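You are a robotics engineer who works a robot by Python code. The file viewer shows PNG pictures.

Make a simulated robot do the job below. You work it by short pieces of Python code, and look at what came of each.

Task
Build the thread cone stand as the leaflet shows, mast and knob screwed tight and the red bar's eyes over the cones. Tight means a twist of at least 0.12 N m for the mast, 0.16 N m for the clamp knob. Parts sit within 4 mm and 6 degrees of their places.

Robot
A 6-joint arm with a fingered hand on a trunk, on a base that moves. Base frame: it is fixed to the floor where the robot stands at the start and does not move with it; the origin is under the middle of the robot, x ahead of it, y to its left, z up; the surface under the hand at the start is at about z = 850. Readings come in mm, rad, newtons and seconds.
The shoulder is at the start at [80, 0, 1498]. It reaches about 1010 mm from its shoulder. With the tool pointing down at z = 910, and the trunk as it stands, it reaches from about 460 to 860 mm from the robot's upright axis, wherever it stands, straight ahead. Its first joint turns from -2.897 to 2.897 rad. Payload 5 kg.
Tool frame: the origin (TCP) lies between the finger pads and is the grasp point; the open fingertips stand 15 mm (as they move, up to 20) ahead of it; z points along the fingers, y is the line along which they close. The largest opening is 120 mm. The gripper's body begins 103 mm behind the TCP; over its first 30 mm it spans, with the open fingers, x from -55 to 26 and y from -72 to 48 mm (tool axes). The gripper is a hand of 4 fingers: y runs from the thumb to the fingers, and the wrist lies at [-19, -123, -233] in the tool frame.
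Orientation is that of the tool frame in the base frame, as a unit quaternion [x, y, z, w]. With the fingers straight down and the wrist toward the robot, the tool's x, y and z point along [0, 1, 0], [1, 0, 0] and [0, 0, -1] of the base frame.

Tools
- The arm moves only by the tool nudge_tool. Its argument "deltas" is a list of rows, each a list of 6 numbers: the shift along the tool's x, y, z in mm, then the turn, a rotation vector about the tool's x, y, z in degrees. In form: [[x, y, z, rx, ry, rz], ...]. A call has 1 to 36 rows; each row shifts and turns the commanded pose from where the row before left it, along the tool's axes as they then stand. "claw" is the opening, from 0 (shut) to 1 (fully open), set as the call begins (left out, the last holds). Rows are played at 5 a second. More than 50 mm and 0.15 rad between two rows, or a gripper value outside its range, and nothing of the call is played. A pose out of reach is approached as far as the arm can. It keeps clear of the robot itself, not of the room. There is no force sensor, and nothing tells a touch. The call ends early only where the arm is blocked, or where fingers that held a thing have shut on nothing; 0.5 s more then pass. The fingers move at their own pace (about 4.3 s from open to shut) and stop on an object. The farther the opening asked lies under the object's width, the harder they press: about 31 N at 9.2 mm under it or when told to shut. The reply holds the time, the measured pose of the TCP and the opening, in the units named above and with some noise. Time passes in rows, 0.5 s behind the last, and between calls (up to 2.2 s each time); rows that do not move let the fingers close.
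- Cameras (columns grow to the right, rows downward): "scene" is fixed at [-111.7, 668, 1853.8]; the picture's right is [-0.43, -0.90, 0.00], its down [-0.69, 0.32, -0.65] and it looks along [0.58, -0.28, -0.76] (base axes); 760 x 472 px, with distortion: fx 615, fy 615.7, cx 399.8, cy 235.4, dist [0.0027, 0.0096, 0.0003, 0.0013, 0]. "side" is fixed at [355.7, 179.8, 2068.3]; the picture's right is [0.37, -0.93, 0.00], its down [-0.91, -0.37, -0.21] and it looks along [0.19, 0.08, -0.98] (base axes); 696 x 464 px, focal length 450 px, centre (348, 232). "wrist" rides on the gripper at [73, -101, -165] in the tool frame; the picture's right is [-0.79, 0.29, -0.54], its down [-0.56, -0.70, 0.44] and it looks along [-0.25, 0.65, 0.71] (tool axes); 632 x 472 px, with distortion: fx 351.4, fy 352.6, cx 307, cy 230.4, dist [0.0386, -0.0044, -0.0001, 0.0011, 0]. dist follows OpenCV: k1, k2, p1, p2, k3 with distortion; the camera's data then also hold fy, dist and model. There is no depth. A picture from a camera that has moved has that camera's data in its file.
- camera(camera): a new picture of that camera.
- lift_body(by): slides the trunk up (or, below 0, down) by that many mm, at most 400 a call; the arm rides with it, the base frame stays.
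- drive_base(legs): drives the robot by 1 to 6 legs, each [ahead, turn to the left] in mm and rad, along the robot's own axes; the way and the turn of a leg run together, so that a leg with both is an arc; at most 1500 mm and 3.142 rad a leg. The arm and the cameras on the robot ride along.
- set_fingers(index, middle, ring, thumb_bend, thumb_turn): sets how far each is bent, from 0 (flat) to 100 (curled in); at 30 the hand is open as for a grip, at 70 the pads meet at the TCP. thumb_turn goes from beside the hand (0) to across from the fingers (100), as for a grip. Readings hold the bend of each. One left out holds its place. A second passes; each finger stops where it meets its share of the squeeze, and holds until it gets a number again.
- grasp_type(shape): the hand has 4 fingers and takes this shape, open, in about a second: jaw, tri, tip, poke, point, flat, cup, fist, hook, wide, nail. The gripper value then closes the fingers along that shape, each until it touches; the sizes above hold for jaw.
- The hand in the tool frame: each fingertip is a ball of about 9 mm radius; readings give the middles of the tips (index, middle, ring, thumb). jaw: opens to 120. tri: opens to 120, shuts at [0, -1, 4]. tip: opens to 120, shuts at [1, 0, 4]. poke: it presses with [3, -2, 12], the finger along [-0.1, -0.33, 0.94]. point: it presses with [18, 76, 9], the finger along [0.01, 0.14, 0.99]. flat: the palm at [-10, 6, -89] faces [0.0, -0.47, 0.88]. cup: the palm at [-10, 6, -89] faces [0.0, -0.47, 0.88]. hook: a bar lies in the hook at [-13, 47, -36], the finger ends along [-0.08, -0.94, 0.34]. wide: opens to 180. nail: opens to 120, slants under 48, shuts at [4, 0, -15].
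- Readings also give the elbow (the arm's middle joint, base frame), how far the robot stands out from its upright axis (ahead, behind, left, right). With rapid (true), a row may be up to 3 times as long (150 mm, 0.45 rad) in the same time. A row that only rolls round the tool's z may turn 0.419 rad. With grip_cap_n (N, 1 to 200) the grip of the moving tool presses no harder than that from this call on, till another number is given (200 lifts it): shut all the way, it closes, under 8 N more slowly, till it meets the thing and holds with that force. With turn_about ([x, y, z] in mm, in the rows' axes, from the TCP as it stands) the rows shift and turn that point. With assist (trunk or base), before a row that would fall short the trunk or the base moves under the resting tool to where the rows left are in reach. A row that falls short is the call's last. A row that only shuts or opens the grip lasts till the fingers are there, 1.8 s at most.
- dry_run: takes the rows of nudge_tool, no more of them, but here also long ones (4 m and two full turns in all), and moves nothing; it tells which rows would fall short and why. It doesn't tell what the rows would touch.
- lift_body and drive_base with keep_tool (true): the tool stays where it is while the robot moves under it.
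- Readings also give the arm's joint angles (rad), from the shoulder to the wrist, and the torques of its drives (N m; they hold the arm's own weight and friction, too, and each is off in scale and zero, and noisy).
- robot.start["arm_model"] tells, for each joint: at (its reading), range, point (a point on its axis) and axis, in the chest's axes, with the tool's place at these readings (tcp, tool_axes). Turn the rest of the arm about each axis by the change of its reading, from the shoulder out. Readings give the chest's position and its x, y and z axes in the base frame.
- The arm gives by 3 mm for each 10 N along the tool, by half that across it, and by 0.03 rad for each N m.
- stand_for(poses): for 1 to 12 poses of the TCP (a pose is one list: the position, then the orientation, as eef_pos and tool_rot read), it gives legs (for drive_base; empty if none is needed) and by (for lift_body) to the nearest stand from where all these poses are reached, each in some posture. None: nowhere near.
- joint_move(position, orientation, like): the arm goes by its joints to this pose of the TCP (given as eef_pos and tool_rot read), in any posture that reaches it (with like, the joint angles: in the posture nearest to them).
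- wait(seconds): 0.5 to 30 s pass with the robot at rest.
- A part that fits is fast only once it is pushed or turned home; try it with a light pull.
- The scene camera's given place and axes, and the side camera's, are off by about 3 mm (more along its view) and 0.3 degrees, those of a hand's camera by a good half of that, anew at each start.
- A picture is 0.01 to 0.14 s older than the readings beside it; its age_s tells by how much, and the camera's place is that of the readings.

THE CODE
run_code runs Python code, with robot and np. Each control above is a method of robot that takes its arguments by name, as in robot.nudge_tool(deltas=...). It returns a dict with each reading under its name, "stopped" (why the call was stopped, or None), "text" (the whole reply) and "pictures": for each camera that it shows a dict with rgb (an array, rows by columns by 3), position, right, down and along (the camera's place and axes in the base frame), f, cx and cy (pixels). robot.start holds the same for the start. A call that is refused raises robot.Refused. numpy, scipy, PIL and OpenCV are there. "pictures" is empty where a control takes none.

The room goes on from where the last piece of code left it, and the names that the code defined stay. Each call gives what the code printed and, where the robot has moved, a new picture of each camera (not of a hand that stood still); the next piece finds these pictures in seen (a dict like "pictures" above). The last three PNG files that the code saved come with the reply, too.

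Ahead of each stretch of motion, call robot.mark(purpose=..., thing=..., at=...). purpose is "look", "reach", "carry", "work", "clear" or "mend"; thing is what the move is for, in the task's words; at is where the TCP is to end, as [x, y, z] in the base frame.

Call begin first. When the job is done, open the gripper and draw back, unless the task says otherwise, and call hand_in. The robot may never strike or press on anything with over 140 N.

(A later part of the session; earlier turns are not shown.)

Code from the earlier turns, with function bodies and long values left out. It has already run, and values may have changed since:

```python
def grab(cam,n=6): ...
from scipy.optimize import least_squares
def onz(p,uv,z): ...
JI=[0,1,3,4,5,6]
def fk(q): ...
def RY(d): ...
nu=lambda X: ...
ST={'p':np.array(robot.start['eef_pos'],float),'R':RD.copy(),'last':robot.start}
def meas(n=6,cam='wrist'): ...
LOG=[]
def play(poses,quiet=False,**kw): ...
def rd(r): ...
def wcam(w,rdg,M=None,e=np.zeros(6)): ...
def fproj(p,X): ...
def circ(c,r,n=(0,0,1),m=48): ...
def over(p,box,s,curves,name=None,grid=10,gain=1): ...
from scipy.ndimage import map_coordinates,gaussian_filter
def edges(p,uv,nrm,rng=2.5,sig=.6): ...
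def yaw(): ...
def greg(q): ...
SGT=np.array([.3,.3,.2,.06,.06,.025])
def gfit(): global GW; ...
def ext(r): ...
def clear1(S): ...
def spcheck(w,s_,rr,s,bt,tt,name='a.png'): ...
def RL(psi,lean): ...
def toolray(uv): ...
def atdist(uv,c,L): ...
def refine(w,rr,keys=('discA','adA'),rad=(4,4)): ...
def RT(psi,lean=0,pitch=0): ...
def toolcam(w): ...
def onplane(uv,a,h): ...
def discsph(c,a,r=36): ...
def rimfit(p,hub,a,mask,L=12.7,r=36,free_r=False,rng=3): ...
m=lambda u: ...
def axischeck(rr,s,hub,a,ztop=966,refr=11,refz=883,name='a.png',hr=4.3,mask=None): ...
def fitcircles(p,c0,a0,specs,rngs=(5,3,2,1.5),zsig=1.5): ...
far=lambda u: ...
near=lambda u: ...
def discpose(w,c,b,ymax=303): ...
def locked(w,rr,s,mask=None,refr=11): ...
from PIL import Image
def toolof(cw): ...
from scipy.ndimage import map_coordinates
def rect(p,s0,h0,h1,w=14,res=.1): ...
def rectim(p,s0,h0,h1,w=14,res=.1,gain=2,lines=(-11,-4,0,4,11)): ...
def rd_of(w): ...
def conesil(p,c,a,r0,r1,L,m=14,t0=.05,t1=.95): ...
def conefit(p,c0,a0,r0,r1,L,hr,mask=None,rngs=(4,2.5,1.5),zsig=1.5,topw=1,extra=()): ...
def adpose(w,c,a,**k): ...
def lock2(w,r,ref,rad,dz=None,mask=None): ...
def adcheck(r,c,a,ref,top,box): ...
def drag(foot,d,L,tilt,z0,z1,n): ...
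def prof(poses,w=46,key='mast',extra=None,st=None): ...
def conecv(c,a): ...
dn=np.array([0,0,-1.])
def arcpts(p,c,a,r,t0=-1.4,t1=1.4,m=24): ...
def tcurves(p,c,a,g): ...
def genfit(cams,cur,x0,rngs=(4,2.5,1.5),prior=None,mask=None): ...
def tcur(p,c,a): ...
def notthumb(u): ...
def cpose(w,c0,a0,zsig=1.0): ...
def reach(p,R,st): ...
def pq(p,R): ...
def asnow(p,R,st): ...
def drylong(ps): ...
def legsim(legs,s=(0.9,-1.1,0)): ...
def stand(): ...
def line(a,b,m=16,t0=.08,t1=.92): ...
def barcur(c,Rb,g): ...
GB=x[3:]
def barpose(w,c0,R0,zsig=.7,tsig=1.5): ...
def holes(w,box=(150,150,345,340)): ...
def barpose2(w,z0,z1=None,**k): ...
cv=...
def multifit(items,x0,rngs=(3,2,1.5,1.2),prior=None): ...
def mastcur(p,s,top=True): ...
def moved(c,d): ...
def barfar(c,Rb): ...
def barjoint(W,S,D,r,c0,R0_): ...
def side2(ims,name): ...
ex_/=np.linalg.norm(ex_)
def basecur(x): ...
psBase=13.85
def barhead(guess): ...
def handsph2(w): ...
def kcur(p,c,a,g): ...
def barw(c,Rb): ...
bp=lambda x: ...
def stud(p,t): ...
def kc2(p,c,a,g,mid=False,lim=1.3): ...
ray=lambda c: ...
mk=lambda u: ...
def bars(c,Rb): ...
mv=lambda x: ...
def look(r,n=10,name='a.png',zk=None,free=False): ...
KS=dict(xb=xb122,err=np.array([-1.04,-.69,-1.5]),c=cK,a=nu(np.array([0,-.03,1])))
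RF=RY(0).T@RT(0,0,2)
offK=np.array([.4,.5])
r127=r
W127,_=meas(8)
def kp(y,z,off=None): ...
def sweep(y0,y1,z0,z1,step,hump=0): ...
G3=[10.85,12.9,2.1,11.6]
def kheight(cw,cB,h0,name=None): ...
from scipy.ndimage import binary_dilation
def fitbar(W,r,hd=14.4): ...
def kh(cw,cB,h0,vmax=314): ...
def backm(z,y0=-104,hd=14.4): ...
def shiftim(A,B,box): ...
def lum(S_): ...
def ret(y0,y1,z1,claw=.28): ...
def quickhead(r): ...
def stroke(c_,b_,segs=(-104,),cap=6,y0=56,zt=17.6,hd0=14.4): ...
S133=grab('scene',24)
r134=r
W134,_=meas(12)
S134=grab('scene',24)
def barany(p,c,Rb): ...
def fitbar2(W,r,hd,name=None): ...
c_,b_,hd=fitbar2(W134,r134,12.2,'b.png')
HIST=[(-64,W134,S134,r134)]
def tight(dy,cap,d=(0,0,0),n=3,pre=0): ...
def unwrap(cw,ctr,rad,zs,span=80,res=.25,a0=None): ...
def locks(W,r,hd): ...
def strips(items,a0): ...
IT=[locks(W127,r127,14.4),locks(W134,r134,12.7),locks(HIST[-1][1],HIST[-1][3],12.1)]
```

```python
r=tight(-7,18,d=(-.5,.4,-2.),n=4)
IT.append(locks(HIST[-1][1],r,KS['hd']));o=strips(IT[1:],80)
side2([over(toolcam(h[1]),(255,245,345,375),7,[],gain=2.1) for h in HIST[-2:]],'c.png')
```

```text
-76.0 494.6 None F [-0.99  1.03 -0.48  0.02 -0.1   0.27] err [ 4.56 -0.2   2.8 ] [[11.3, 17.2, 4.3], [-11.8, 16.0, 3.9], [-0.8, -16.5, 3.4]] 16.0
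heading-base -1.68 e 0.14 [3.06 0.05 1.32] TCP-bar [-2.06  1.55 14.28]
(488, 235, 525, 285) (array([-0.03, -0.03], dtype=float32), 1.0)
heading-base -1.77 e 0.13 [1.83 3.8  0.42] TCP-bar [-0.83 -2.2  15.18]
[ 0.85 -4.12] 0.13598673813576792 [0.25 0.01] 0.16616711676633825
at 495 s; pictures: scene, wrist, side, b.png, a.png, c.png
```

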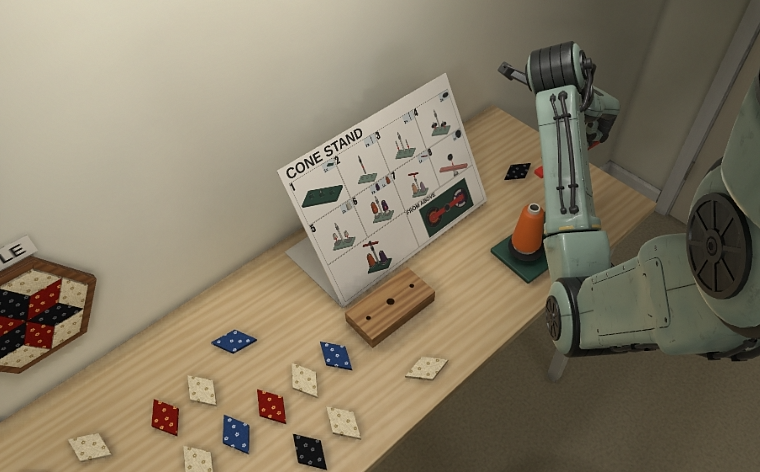

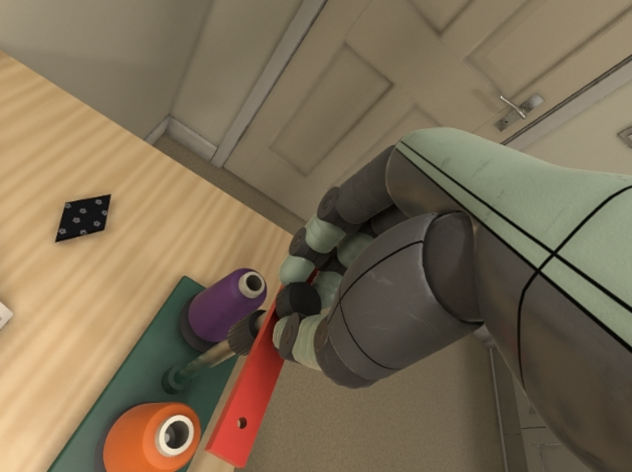

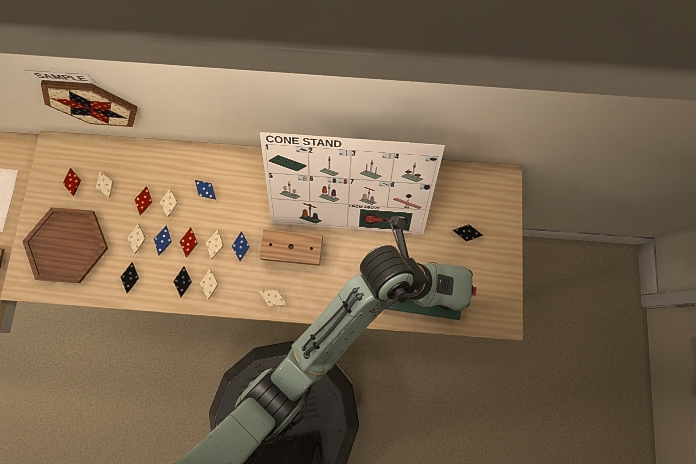

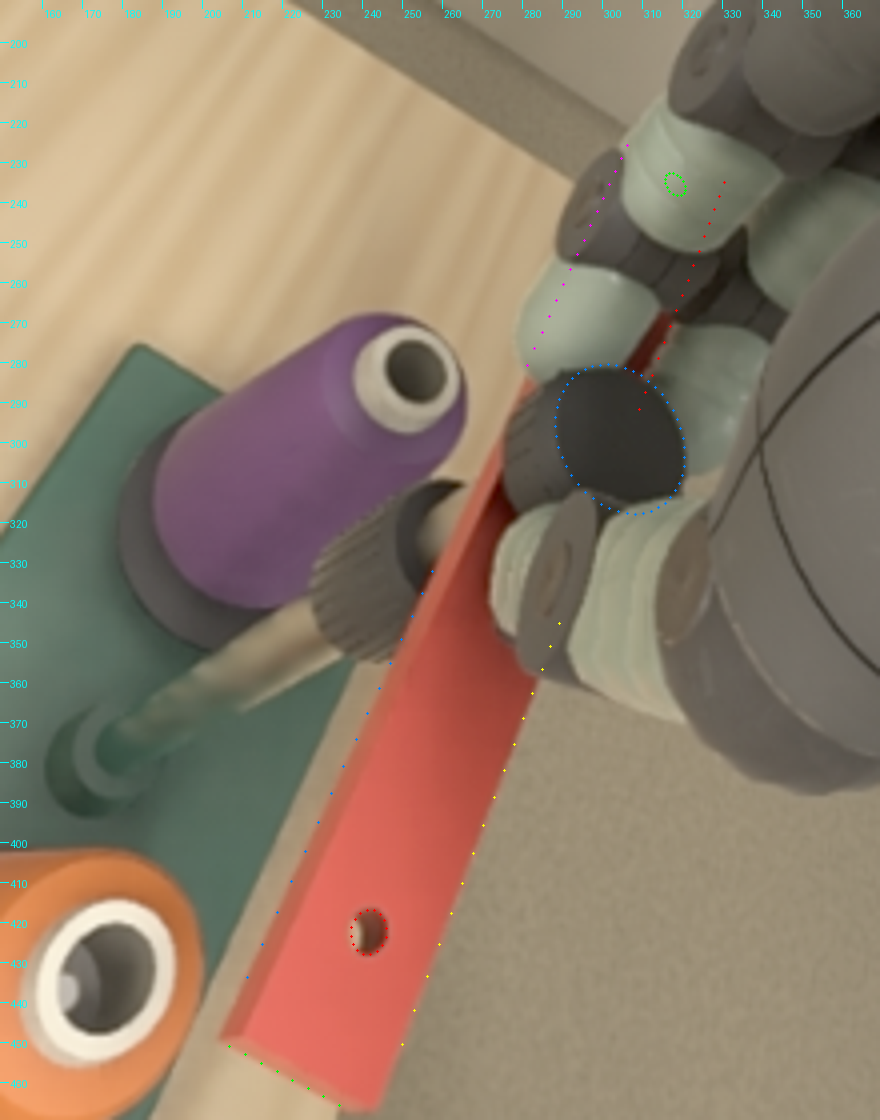

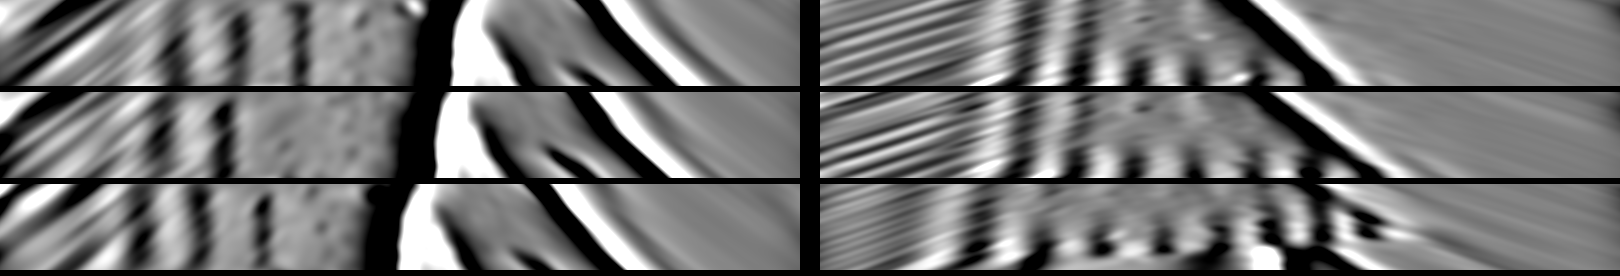

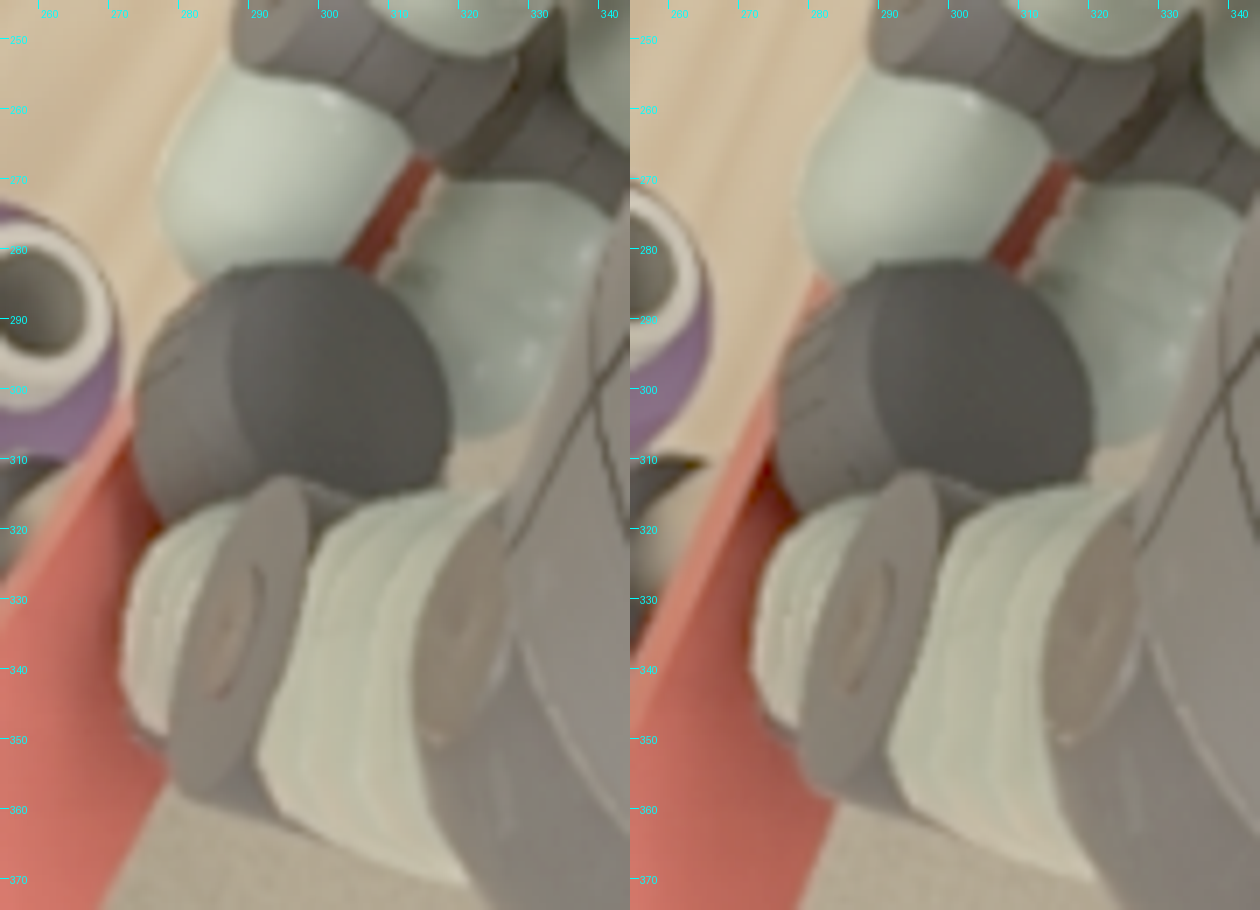

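```python
KS['hd']=12.15+2.4
r=tight(-8,22,d=(-.3,.3,-.2),n=4)
IT.append(locks(HIST[-1][1],r,KS['hd']-1));o=strips(IT[1:],70)
side2([over(toolcam(h[1]),(255,245,345,375),7,[],gain=2.1) for h in HIST[-2:]],'c.png')
```

```text
-84.0 495.7 None F [ 0.86  1.48 -1.49 -0.   -0.08  0.33] err [ 4.5  -0.17  2.7 ] [[11.5, 16.9, 4.8], [-11.1, 16.2, 3.9], [-0.8, -16.5, 3.4]] 15.6
heading-base -2.07 e 0.11 [ 1.84 -0.41 -0.12] TCP-bar [-1.14  2.41 15.42]
(488, 235, 525, 285) (array([0.04, 0.07], dtype=float32), 0.996)
heading-base -2.02 e 0.15 [ 2.05 -0.76  0.02] TCP-bar [-1.35  2.76 15.28]
[ 0.07 -0.14] 0.10128150784298498 [0.12 0.79] 0.25349347409693085
at 496 s; pictures: scene, wrist, side, b.png, a.png, c.png
```

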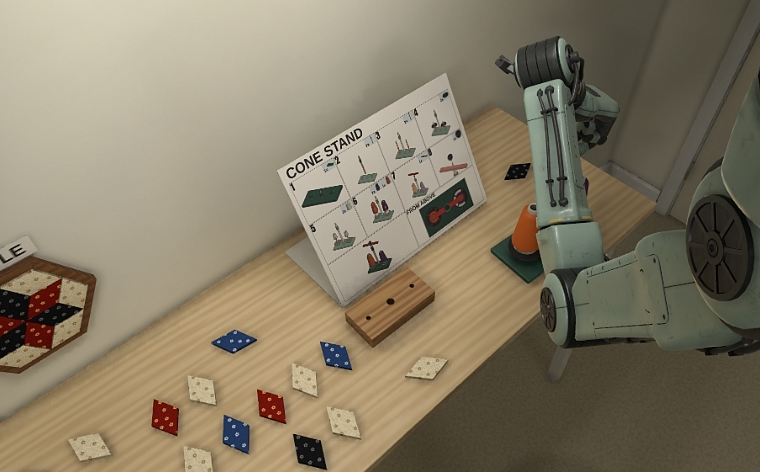

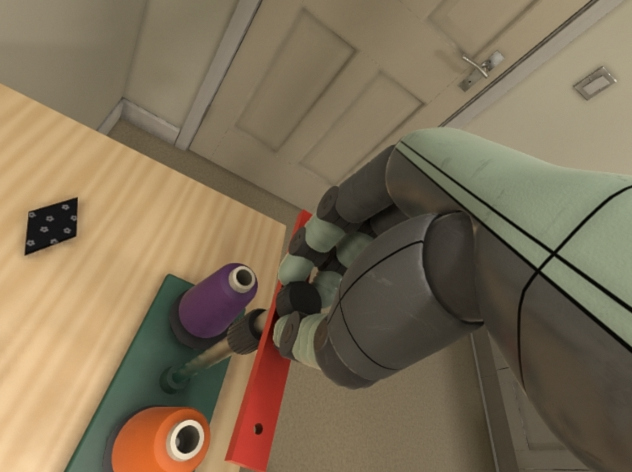

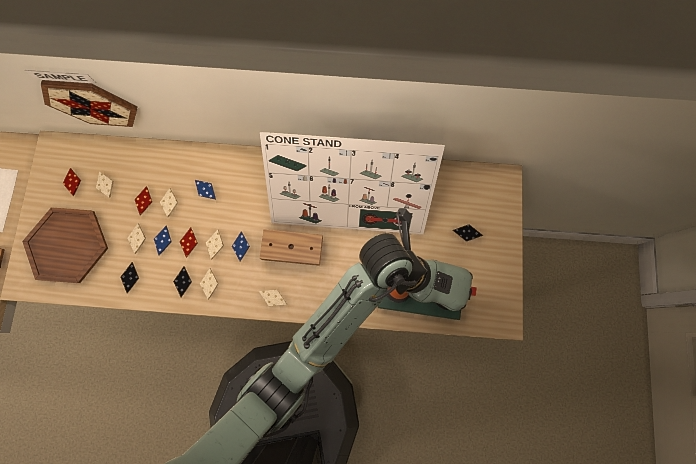

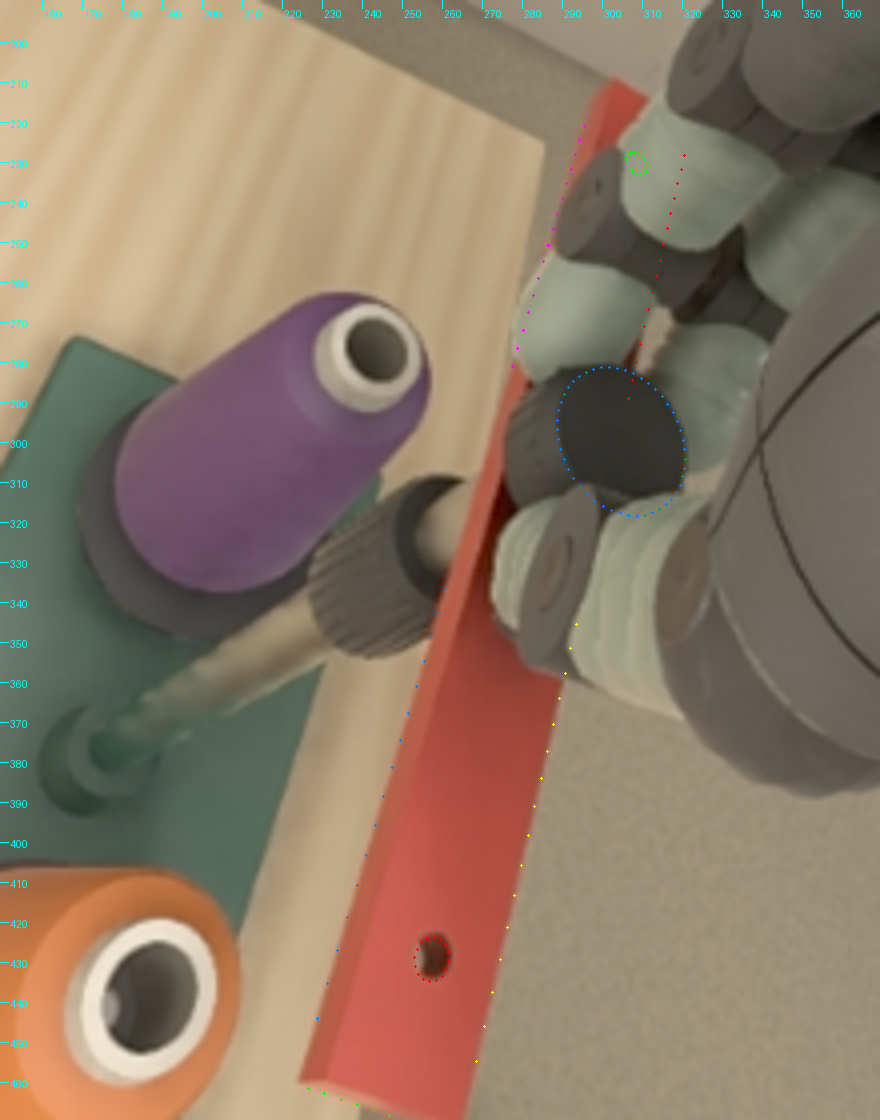

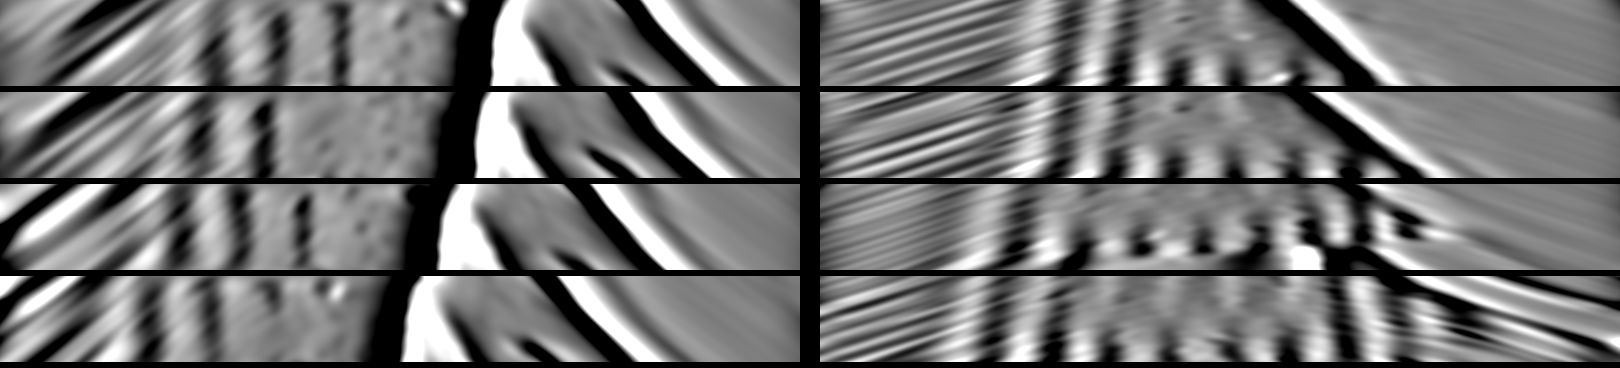

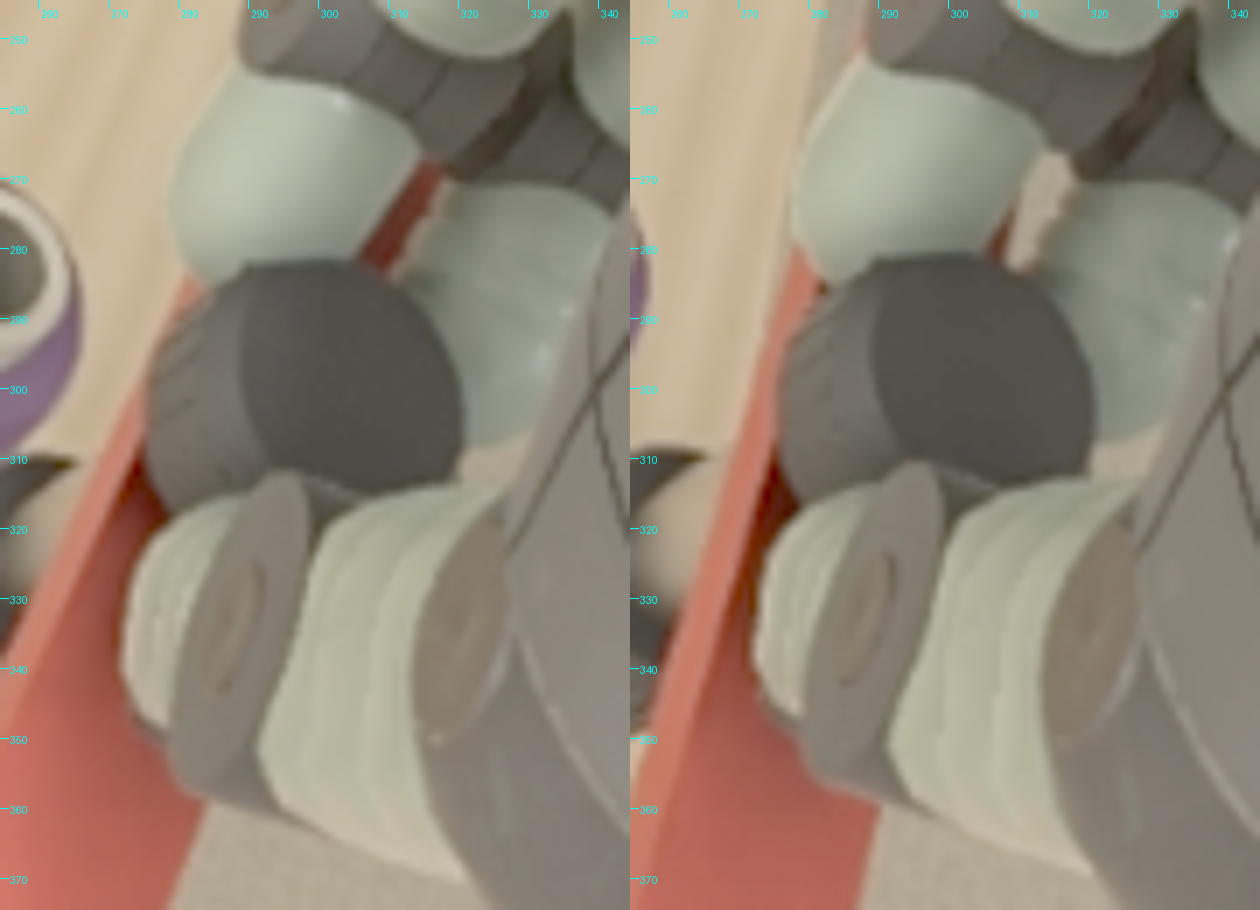

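```python
def resid(x):
    q=np.array(x['joint angles']);return np.array(x['joint torques'])[JI]-greg(q)@GW
r137=HIST[-1][3];RS=[r137]+[robot.wait(seconds=.5) for _ in range(3)]
for x in RS:print(np.round(resid(x),2),np.round(ext(x),2),x['fingertips'][3],x['gripper_width'])
q=np.array(r137['joint angles']);t,Rr,pts,axs=fk(q);J=np.vstack([np.cross(axs,(t-pts)/1000).T,axs.T])
sg=np.array([.16,.35,.2,.04,.09,.02]);A=-J.T/sg[:,None]
for lam in (0,8,16):
    P=np.linalg.inv(A.T@A+np.diag([0,0,0,lam,lam,0])**2);print(lam,np.sqrt(np.diag(P)))
A=-J.T/SGT[:,None];lam=np.r_[[.03]*3,8,8,1];Gm=np.linalg.inv(A.T@A+np.diag(lam)**2)@A.T@A;print('gain row Mz',Gm[5])
fr=[ext(l[2])[5] for l in LOG if 390<l[2]['clock']<491 and l[2]['gripper_width']<25];print(np.mean(fr),np.std(fr),len(fr))
```

```text
[ 1.26  0.88  0.32 -0.75 -0.11  0.2 ] [ 0.86  1.48 -1.49 -0.   -0.08  0.33] [-0.8, -16.5, 3.4] 15.6
[ 1.71  0.72  0.77 -0.66 -0.08  0.14] [ 1.54  1.58 -1.92 -0.1   0.06  0.16] [-0.8, -16.5, 3.4] 15.2
[ 1.69  1.21  0.48 -0.65 -0.1   0.16] [ 1.    1.69 -1.89 -0.14 -0.05  0.24] [0.0, -17.2, 3.5] 15.0
[ 1.43  0.78  0.56 -0.71  0.    0.18] [ 0.96  1.69 -1.57 -0.02  0.    0.24] [0.0, -17.2, 3.5] 15.0
0 [0.7  0.86 0.52 0.22 0.16 0.13]
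8 [0.39 0.52 0.46 0.1  0.09 0.06]
16 [0.27 0.44 0.43 0.06 0.06 0.04]
gain row Mz [ 0.   -0.   -0.    0.16  0.38  1.  ]
0.07736701343239748 0.05367099487517198 20
at 497 s; pictures: scene, wrist, side
```

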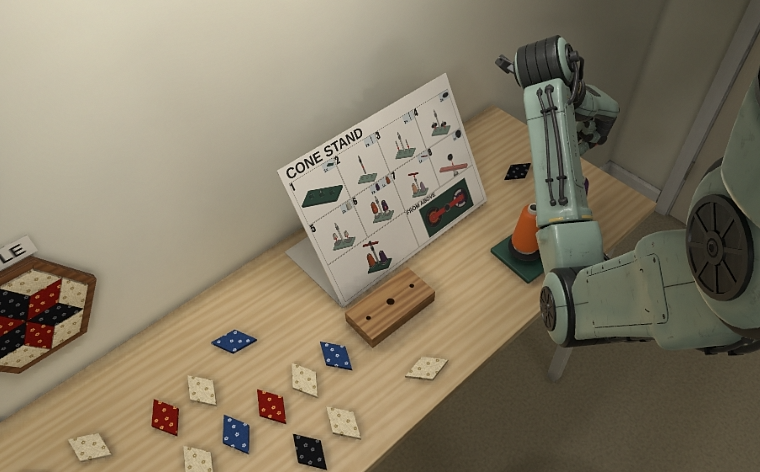

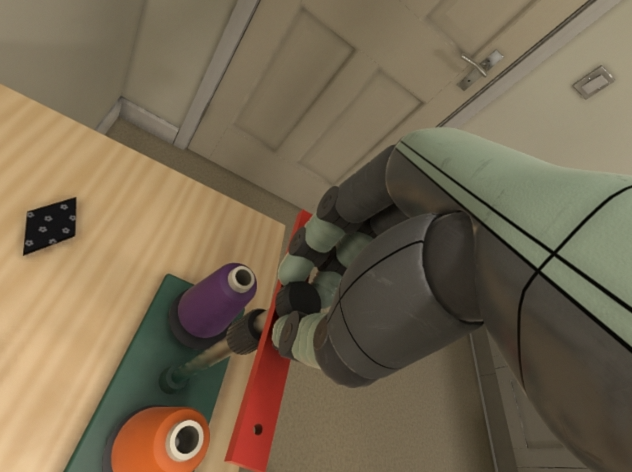

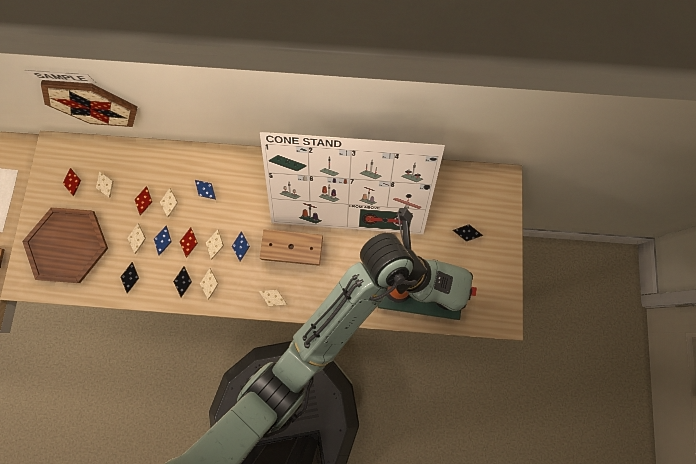

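```python
KS['hd']=11.8+2.7
r=tight(-9,24,d=(.4,.4,-.2),n=4)
IT.append(locks(HIST[-1][1],r,KS['hd']));o=strips(IT[2:],65)
side2([over(toolcam(h[1]),(255,245,345,375),7,[],gain=2.1) for h in HIST[-2:]],'c.png');print(resid(r))
```

```text
-93.0 498.5 None F [ 2.91 -0.37 -2.34 -0.03 -0.07  0.34] err [2.42 0.77 2.7 ] [[11.5, 16.9, 4.8], [-12.0, 16.1, 5.7], [0.0, -17.2, 3.5]] 14.1
heading-base -2.14 e 0.15 [0.26 0.38 0.17] TCP-bar [-1.16  3.02 14.93]
(488, 235, 525, 285) (array([0.14, 0.16], dtype=float32), 0.991)
heading-base -2.14 e 0.15 [0.26 0.39 0.18] TCP-bar [-1.16  3.01 14.92]
[0.14 0.24] 0.1481693384783681 [0.02 0.8 ] 0.16325874286805805
[ 1.02  0.24  0.38 -0.71 -0.74  0.12]
at 498 s; pictures: scene, wrist, side, b.png, a.png, c.png
```

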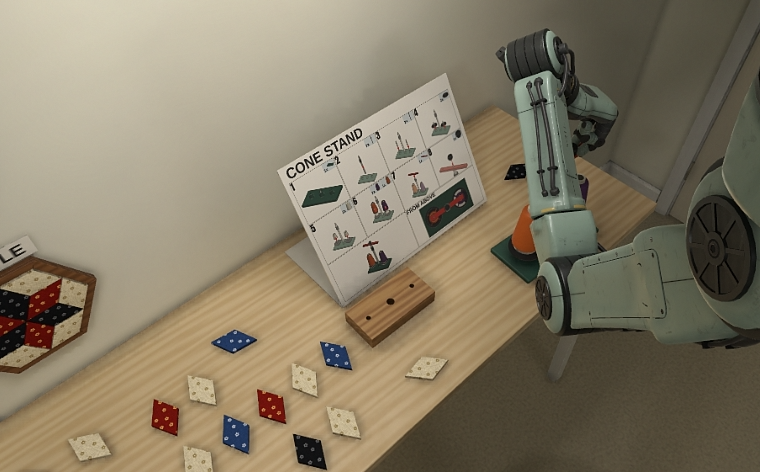

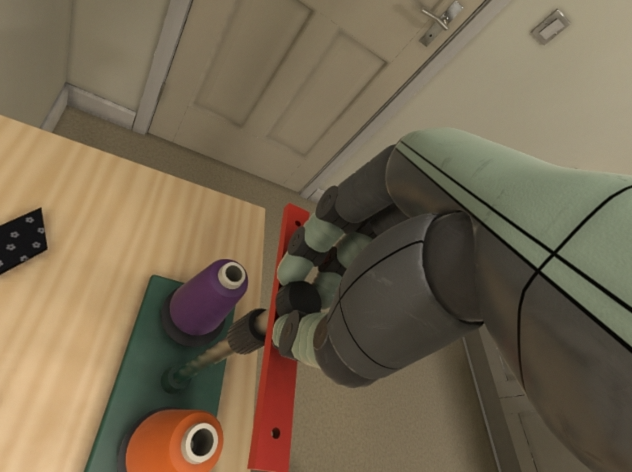

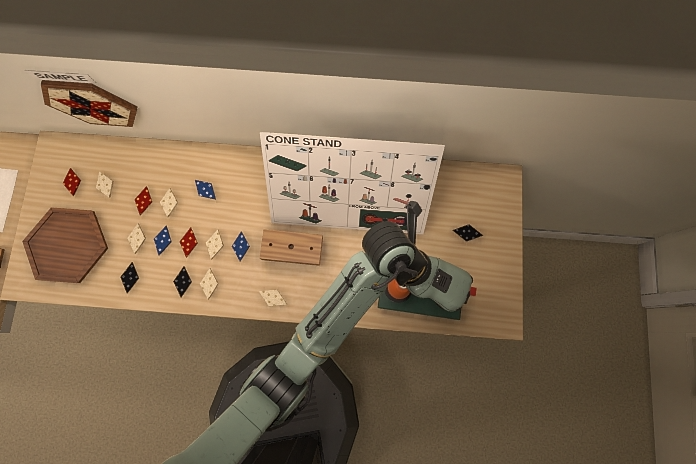

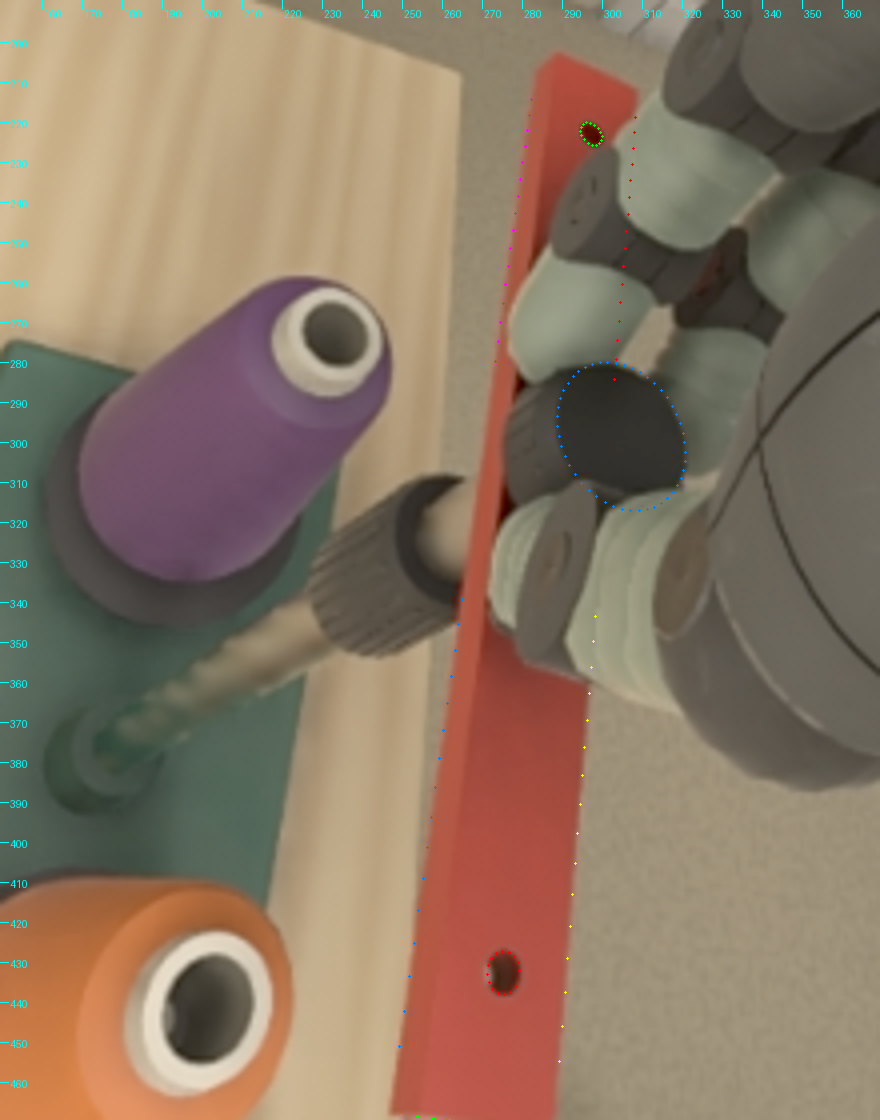

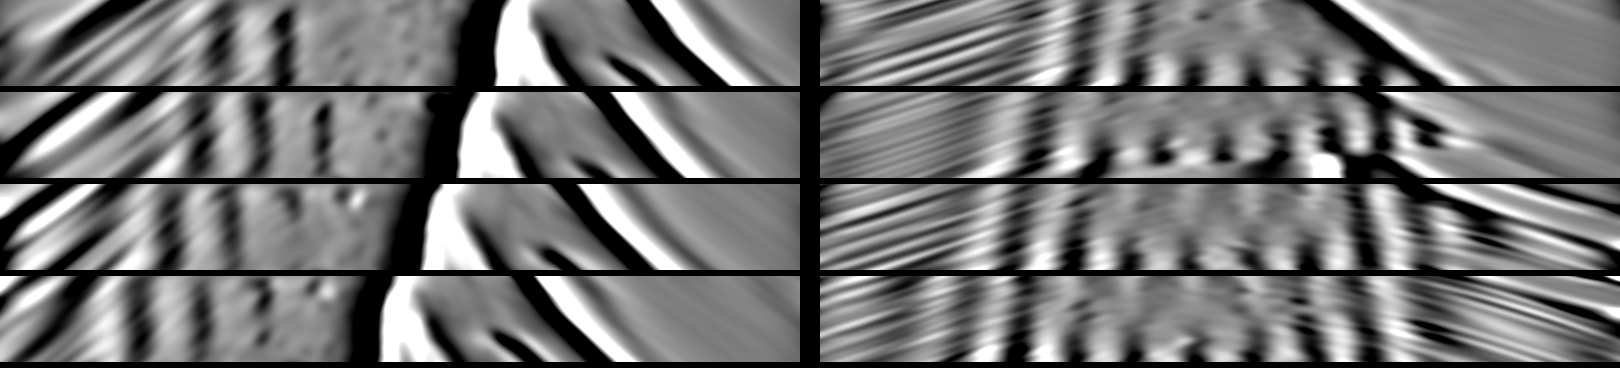

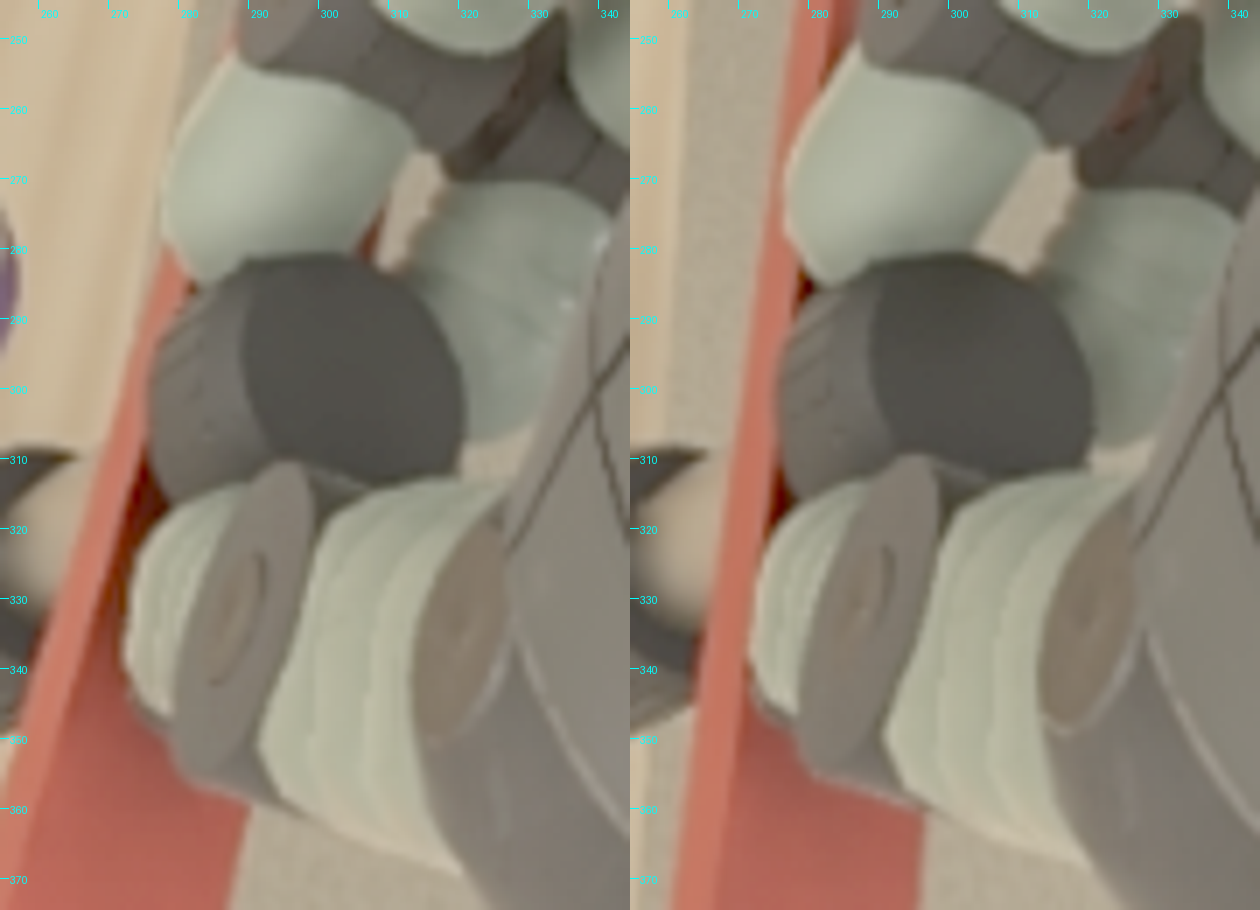

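```python
KS['hd']=11.7+2.4
r=tight(-8,26,d=(1.0,0,-.2),n=4)
IT.append(locks(HIST[-1][1],r,KS['hd']));o=strips(IT[3:],60)
side2([over(toolcam(h[1]),(255,245,345,375),7,[],gain=2.1) for h in HIST[-2:]],'c.png');print(resid(r))
```

```text
-101.0 499.7 None F [-0.86  0.09 -1.3  -0.16 -0.04  0.42] err [ 4.74 -1.28  2.4 ] [[12.8, 16.1, 4.5], [-10.7, 15.5, 5.6], [-1.0, -17.1, 3.0]] 13.7
heading-base -2.34 e 0.14 [-0.61 -1.78  0.28] TCP-bar [ 3.11  3.18 14.32]
(488, 235, 525, 285) (array([-0.  ,  0.12], dtype=float32), 0.994)
heading-base -2.27 e 0.17 [-0.59 -1.62  0.46] TCP-bar [ 3.09  3.02 14.14]
[ 1.37 -0.73] 0.2952900965090336 [1.32 1.11] 0.49617363573088946
[ 0.55  1.4   0.34 -0.11 -0.08  0.33]
at 500 s; pictures: scene, wrist, side, b.png, a.png, c.png
```

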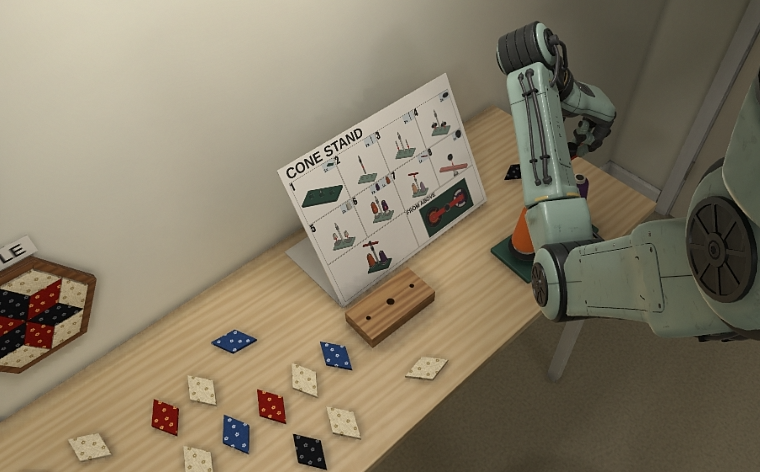

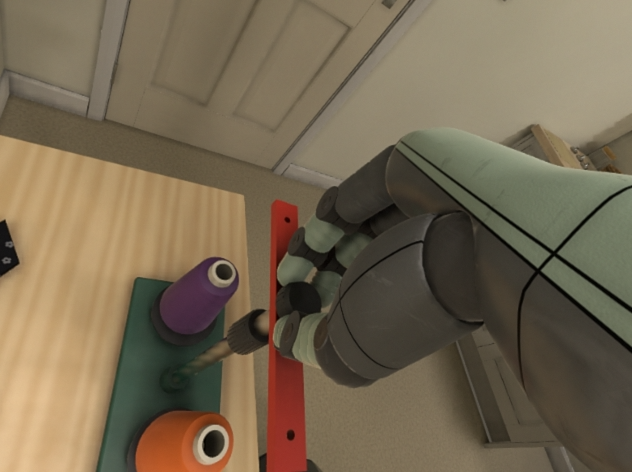

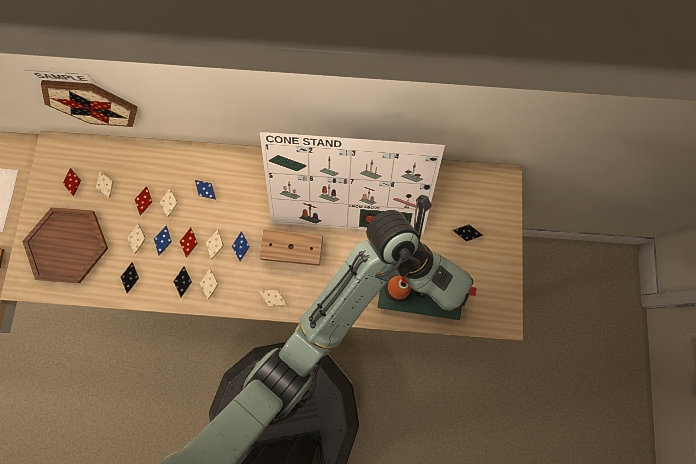

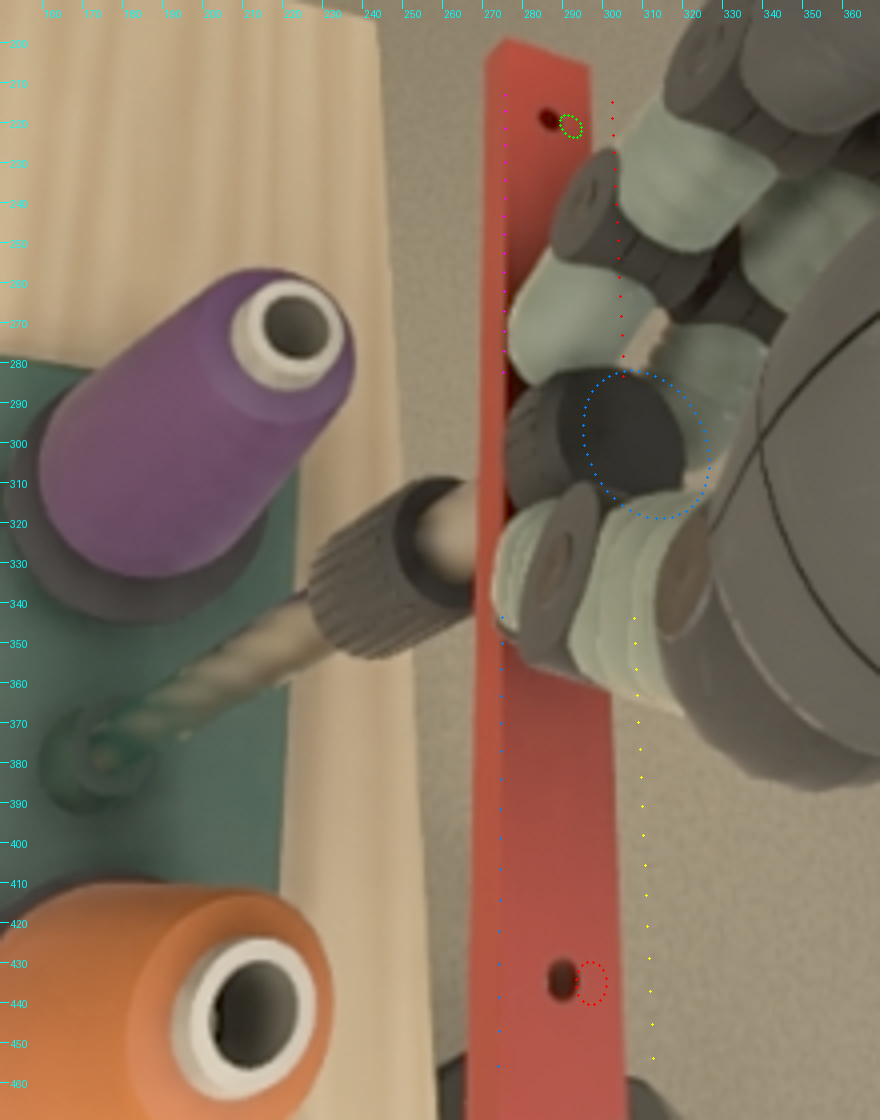

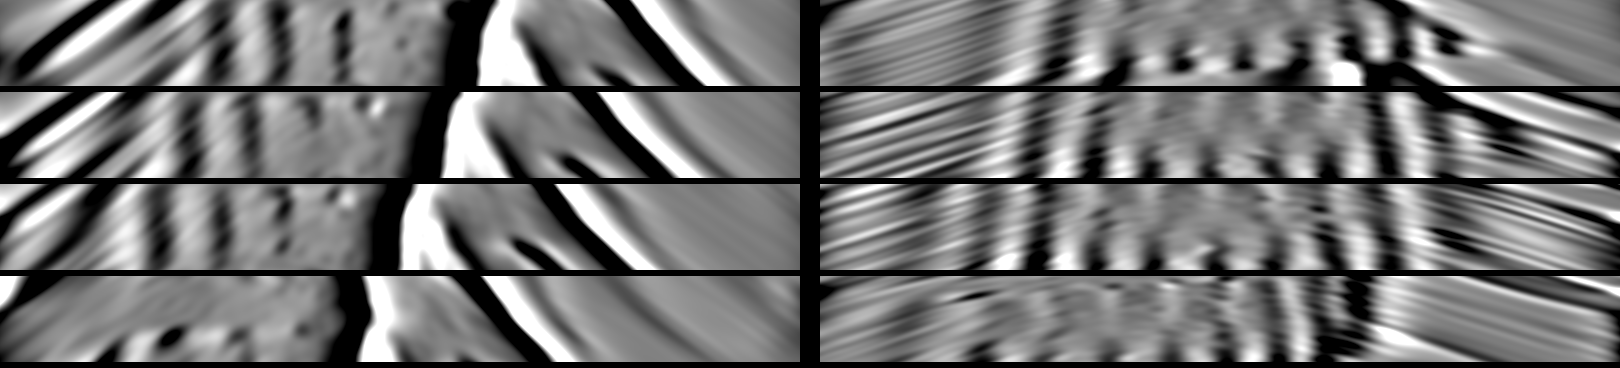

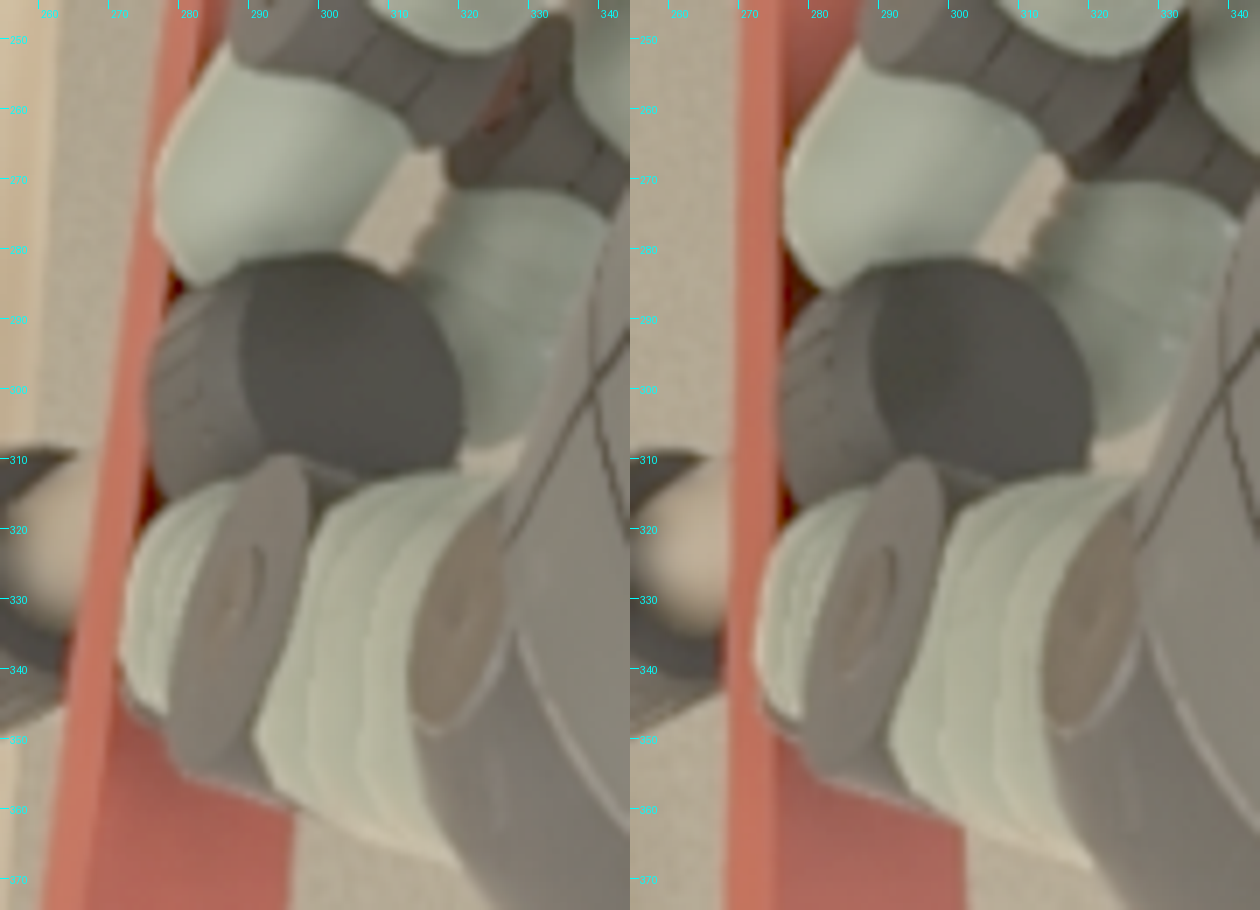

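```python
Wf=HIST[-1][1];rf=HIST[-1][3];r2=dict(rf);r2['eef_pos']=list(np.array(rf['eef_pos'])+[-3,1.2,0])
cf,kt,sc=locks(Wf,r2,11.6);cf,cBf,hdf=fitbar2(Wf,r2,11.6)
IT[-1]=(cf,kt,sc);o=strips(IT[4:],60)
# heading of the base's long edges and the table's front edge in the same picture
def edgedir(cw,a,b,z):
    u=np.linspace(a,b,40);t=nu(np.array(b,float)-a);n=np.tile([t[1],-t[0]],(40,1));e,st=edges(cw,u,n,3)
    P=np.array([onz(cw,x,z) for x in e[st>.2]])[:,:2];m=P.mean(0)
    s=least_squares(lambda x:(P-m)@[np.cos(x[0]),np.sin(x[0])]-x[1],[.24,0],loss='cauchy',f_scale=.2);return np.degrees(s.x[0]),np.std(s.fun)
print('base edge',edgedir(cf,(132,290),(99,465),861),edgedir(cf,(222,345),(220,408),861))
c7=wcam(W127,rd(r127));print('base edge before',edgedir(c7,(126,293),(100,465),861))
ex_=RY(hdf)[:,0];cv=barany(cf,cBf,RY(hdf))
for nm,uv,s in(('orange',(212.5,444),1),('purple',(221.5,272.5),-1)):
    P=onz(cf,uv,1000.5);print(nm,P,'eye - cone top',(cBf+s*64.7*ex_-P)[:2]);cv.append(circ(P,10.5))
over(cf,(90,190,370,470),4,cv,'b.png',gain=1.5)
```

```text
heading-base -2.32 e 0.16 [ 0.33 -0.21 -0.35] TCP-bar [-0.83  2.81 14.95]
[-0.05  0.27] 0.1794770813286653 [0.31 0.87] 0.15021034414148748
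heading-base -2.32 e 0.16 [ 0.33 -0.21 -0.35] TCP-bar [-0.83  2.81 14.95]
Traceback (most recent call last):
  File "code211", line 9, in <module>
    print('base edge',edgedir(cf,(132,290),(99,465),861),edgedir(cf,(222,345),(220,408),861))
                      ~~~~~~~^^^^^^^^^^^^^^^^^^^^^^^^^^^
  File "code211", line 6, in edgedir
    u=np.linspace(a,b,40);t=nu(np.array(b,float)-a);n=np.tile([t[1],-t[0]],(40,1));e,st=edges(cw,u,n,3)
                            ~~^^^^^^^^^^^^^^^^^^^^^
  File "code5", line 47, in <lambda>
    nu=lambda X:np.array([np.dot(X,N),np.dot(X,U),X[2]])
                          ~~~~~~^^^^^
ValueError: shapes (2,) and (3,) not aligned: 2 (dim 0) != 3 (dim 0)
at 500 s; pictures: a.png
```

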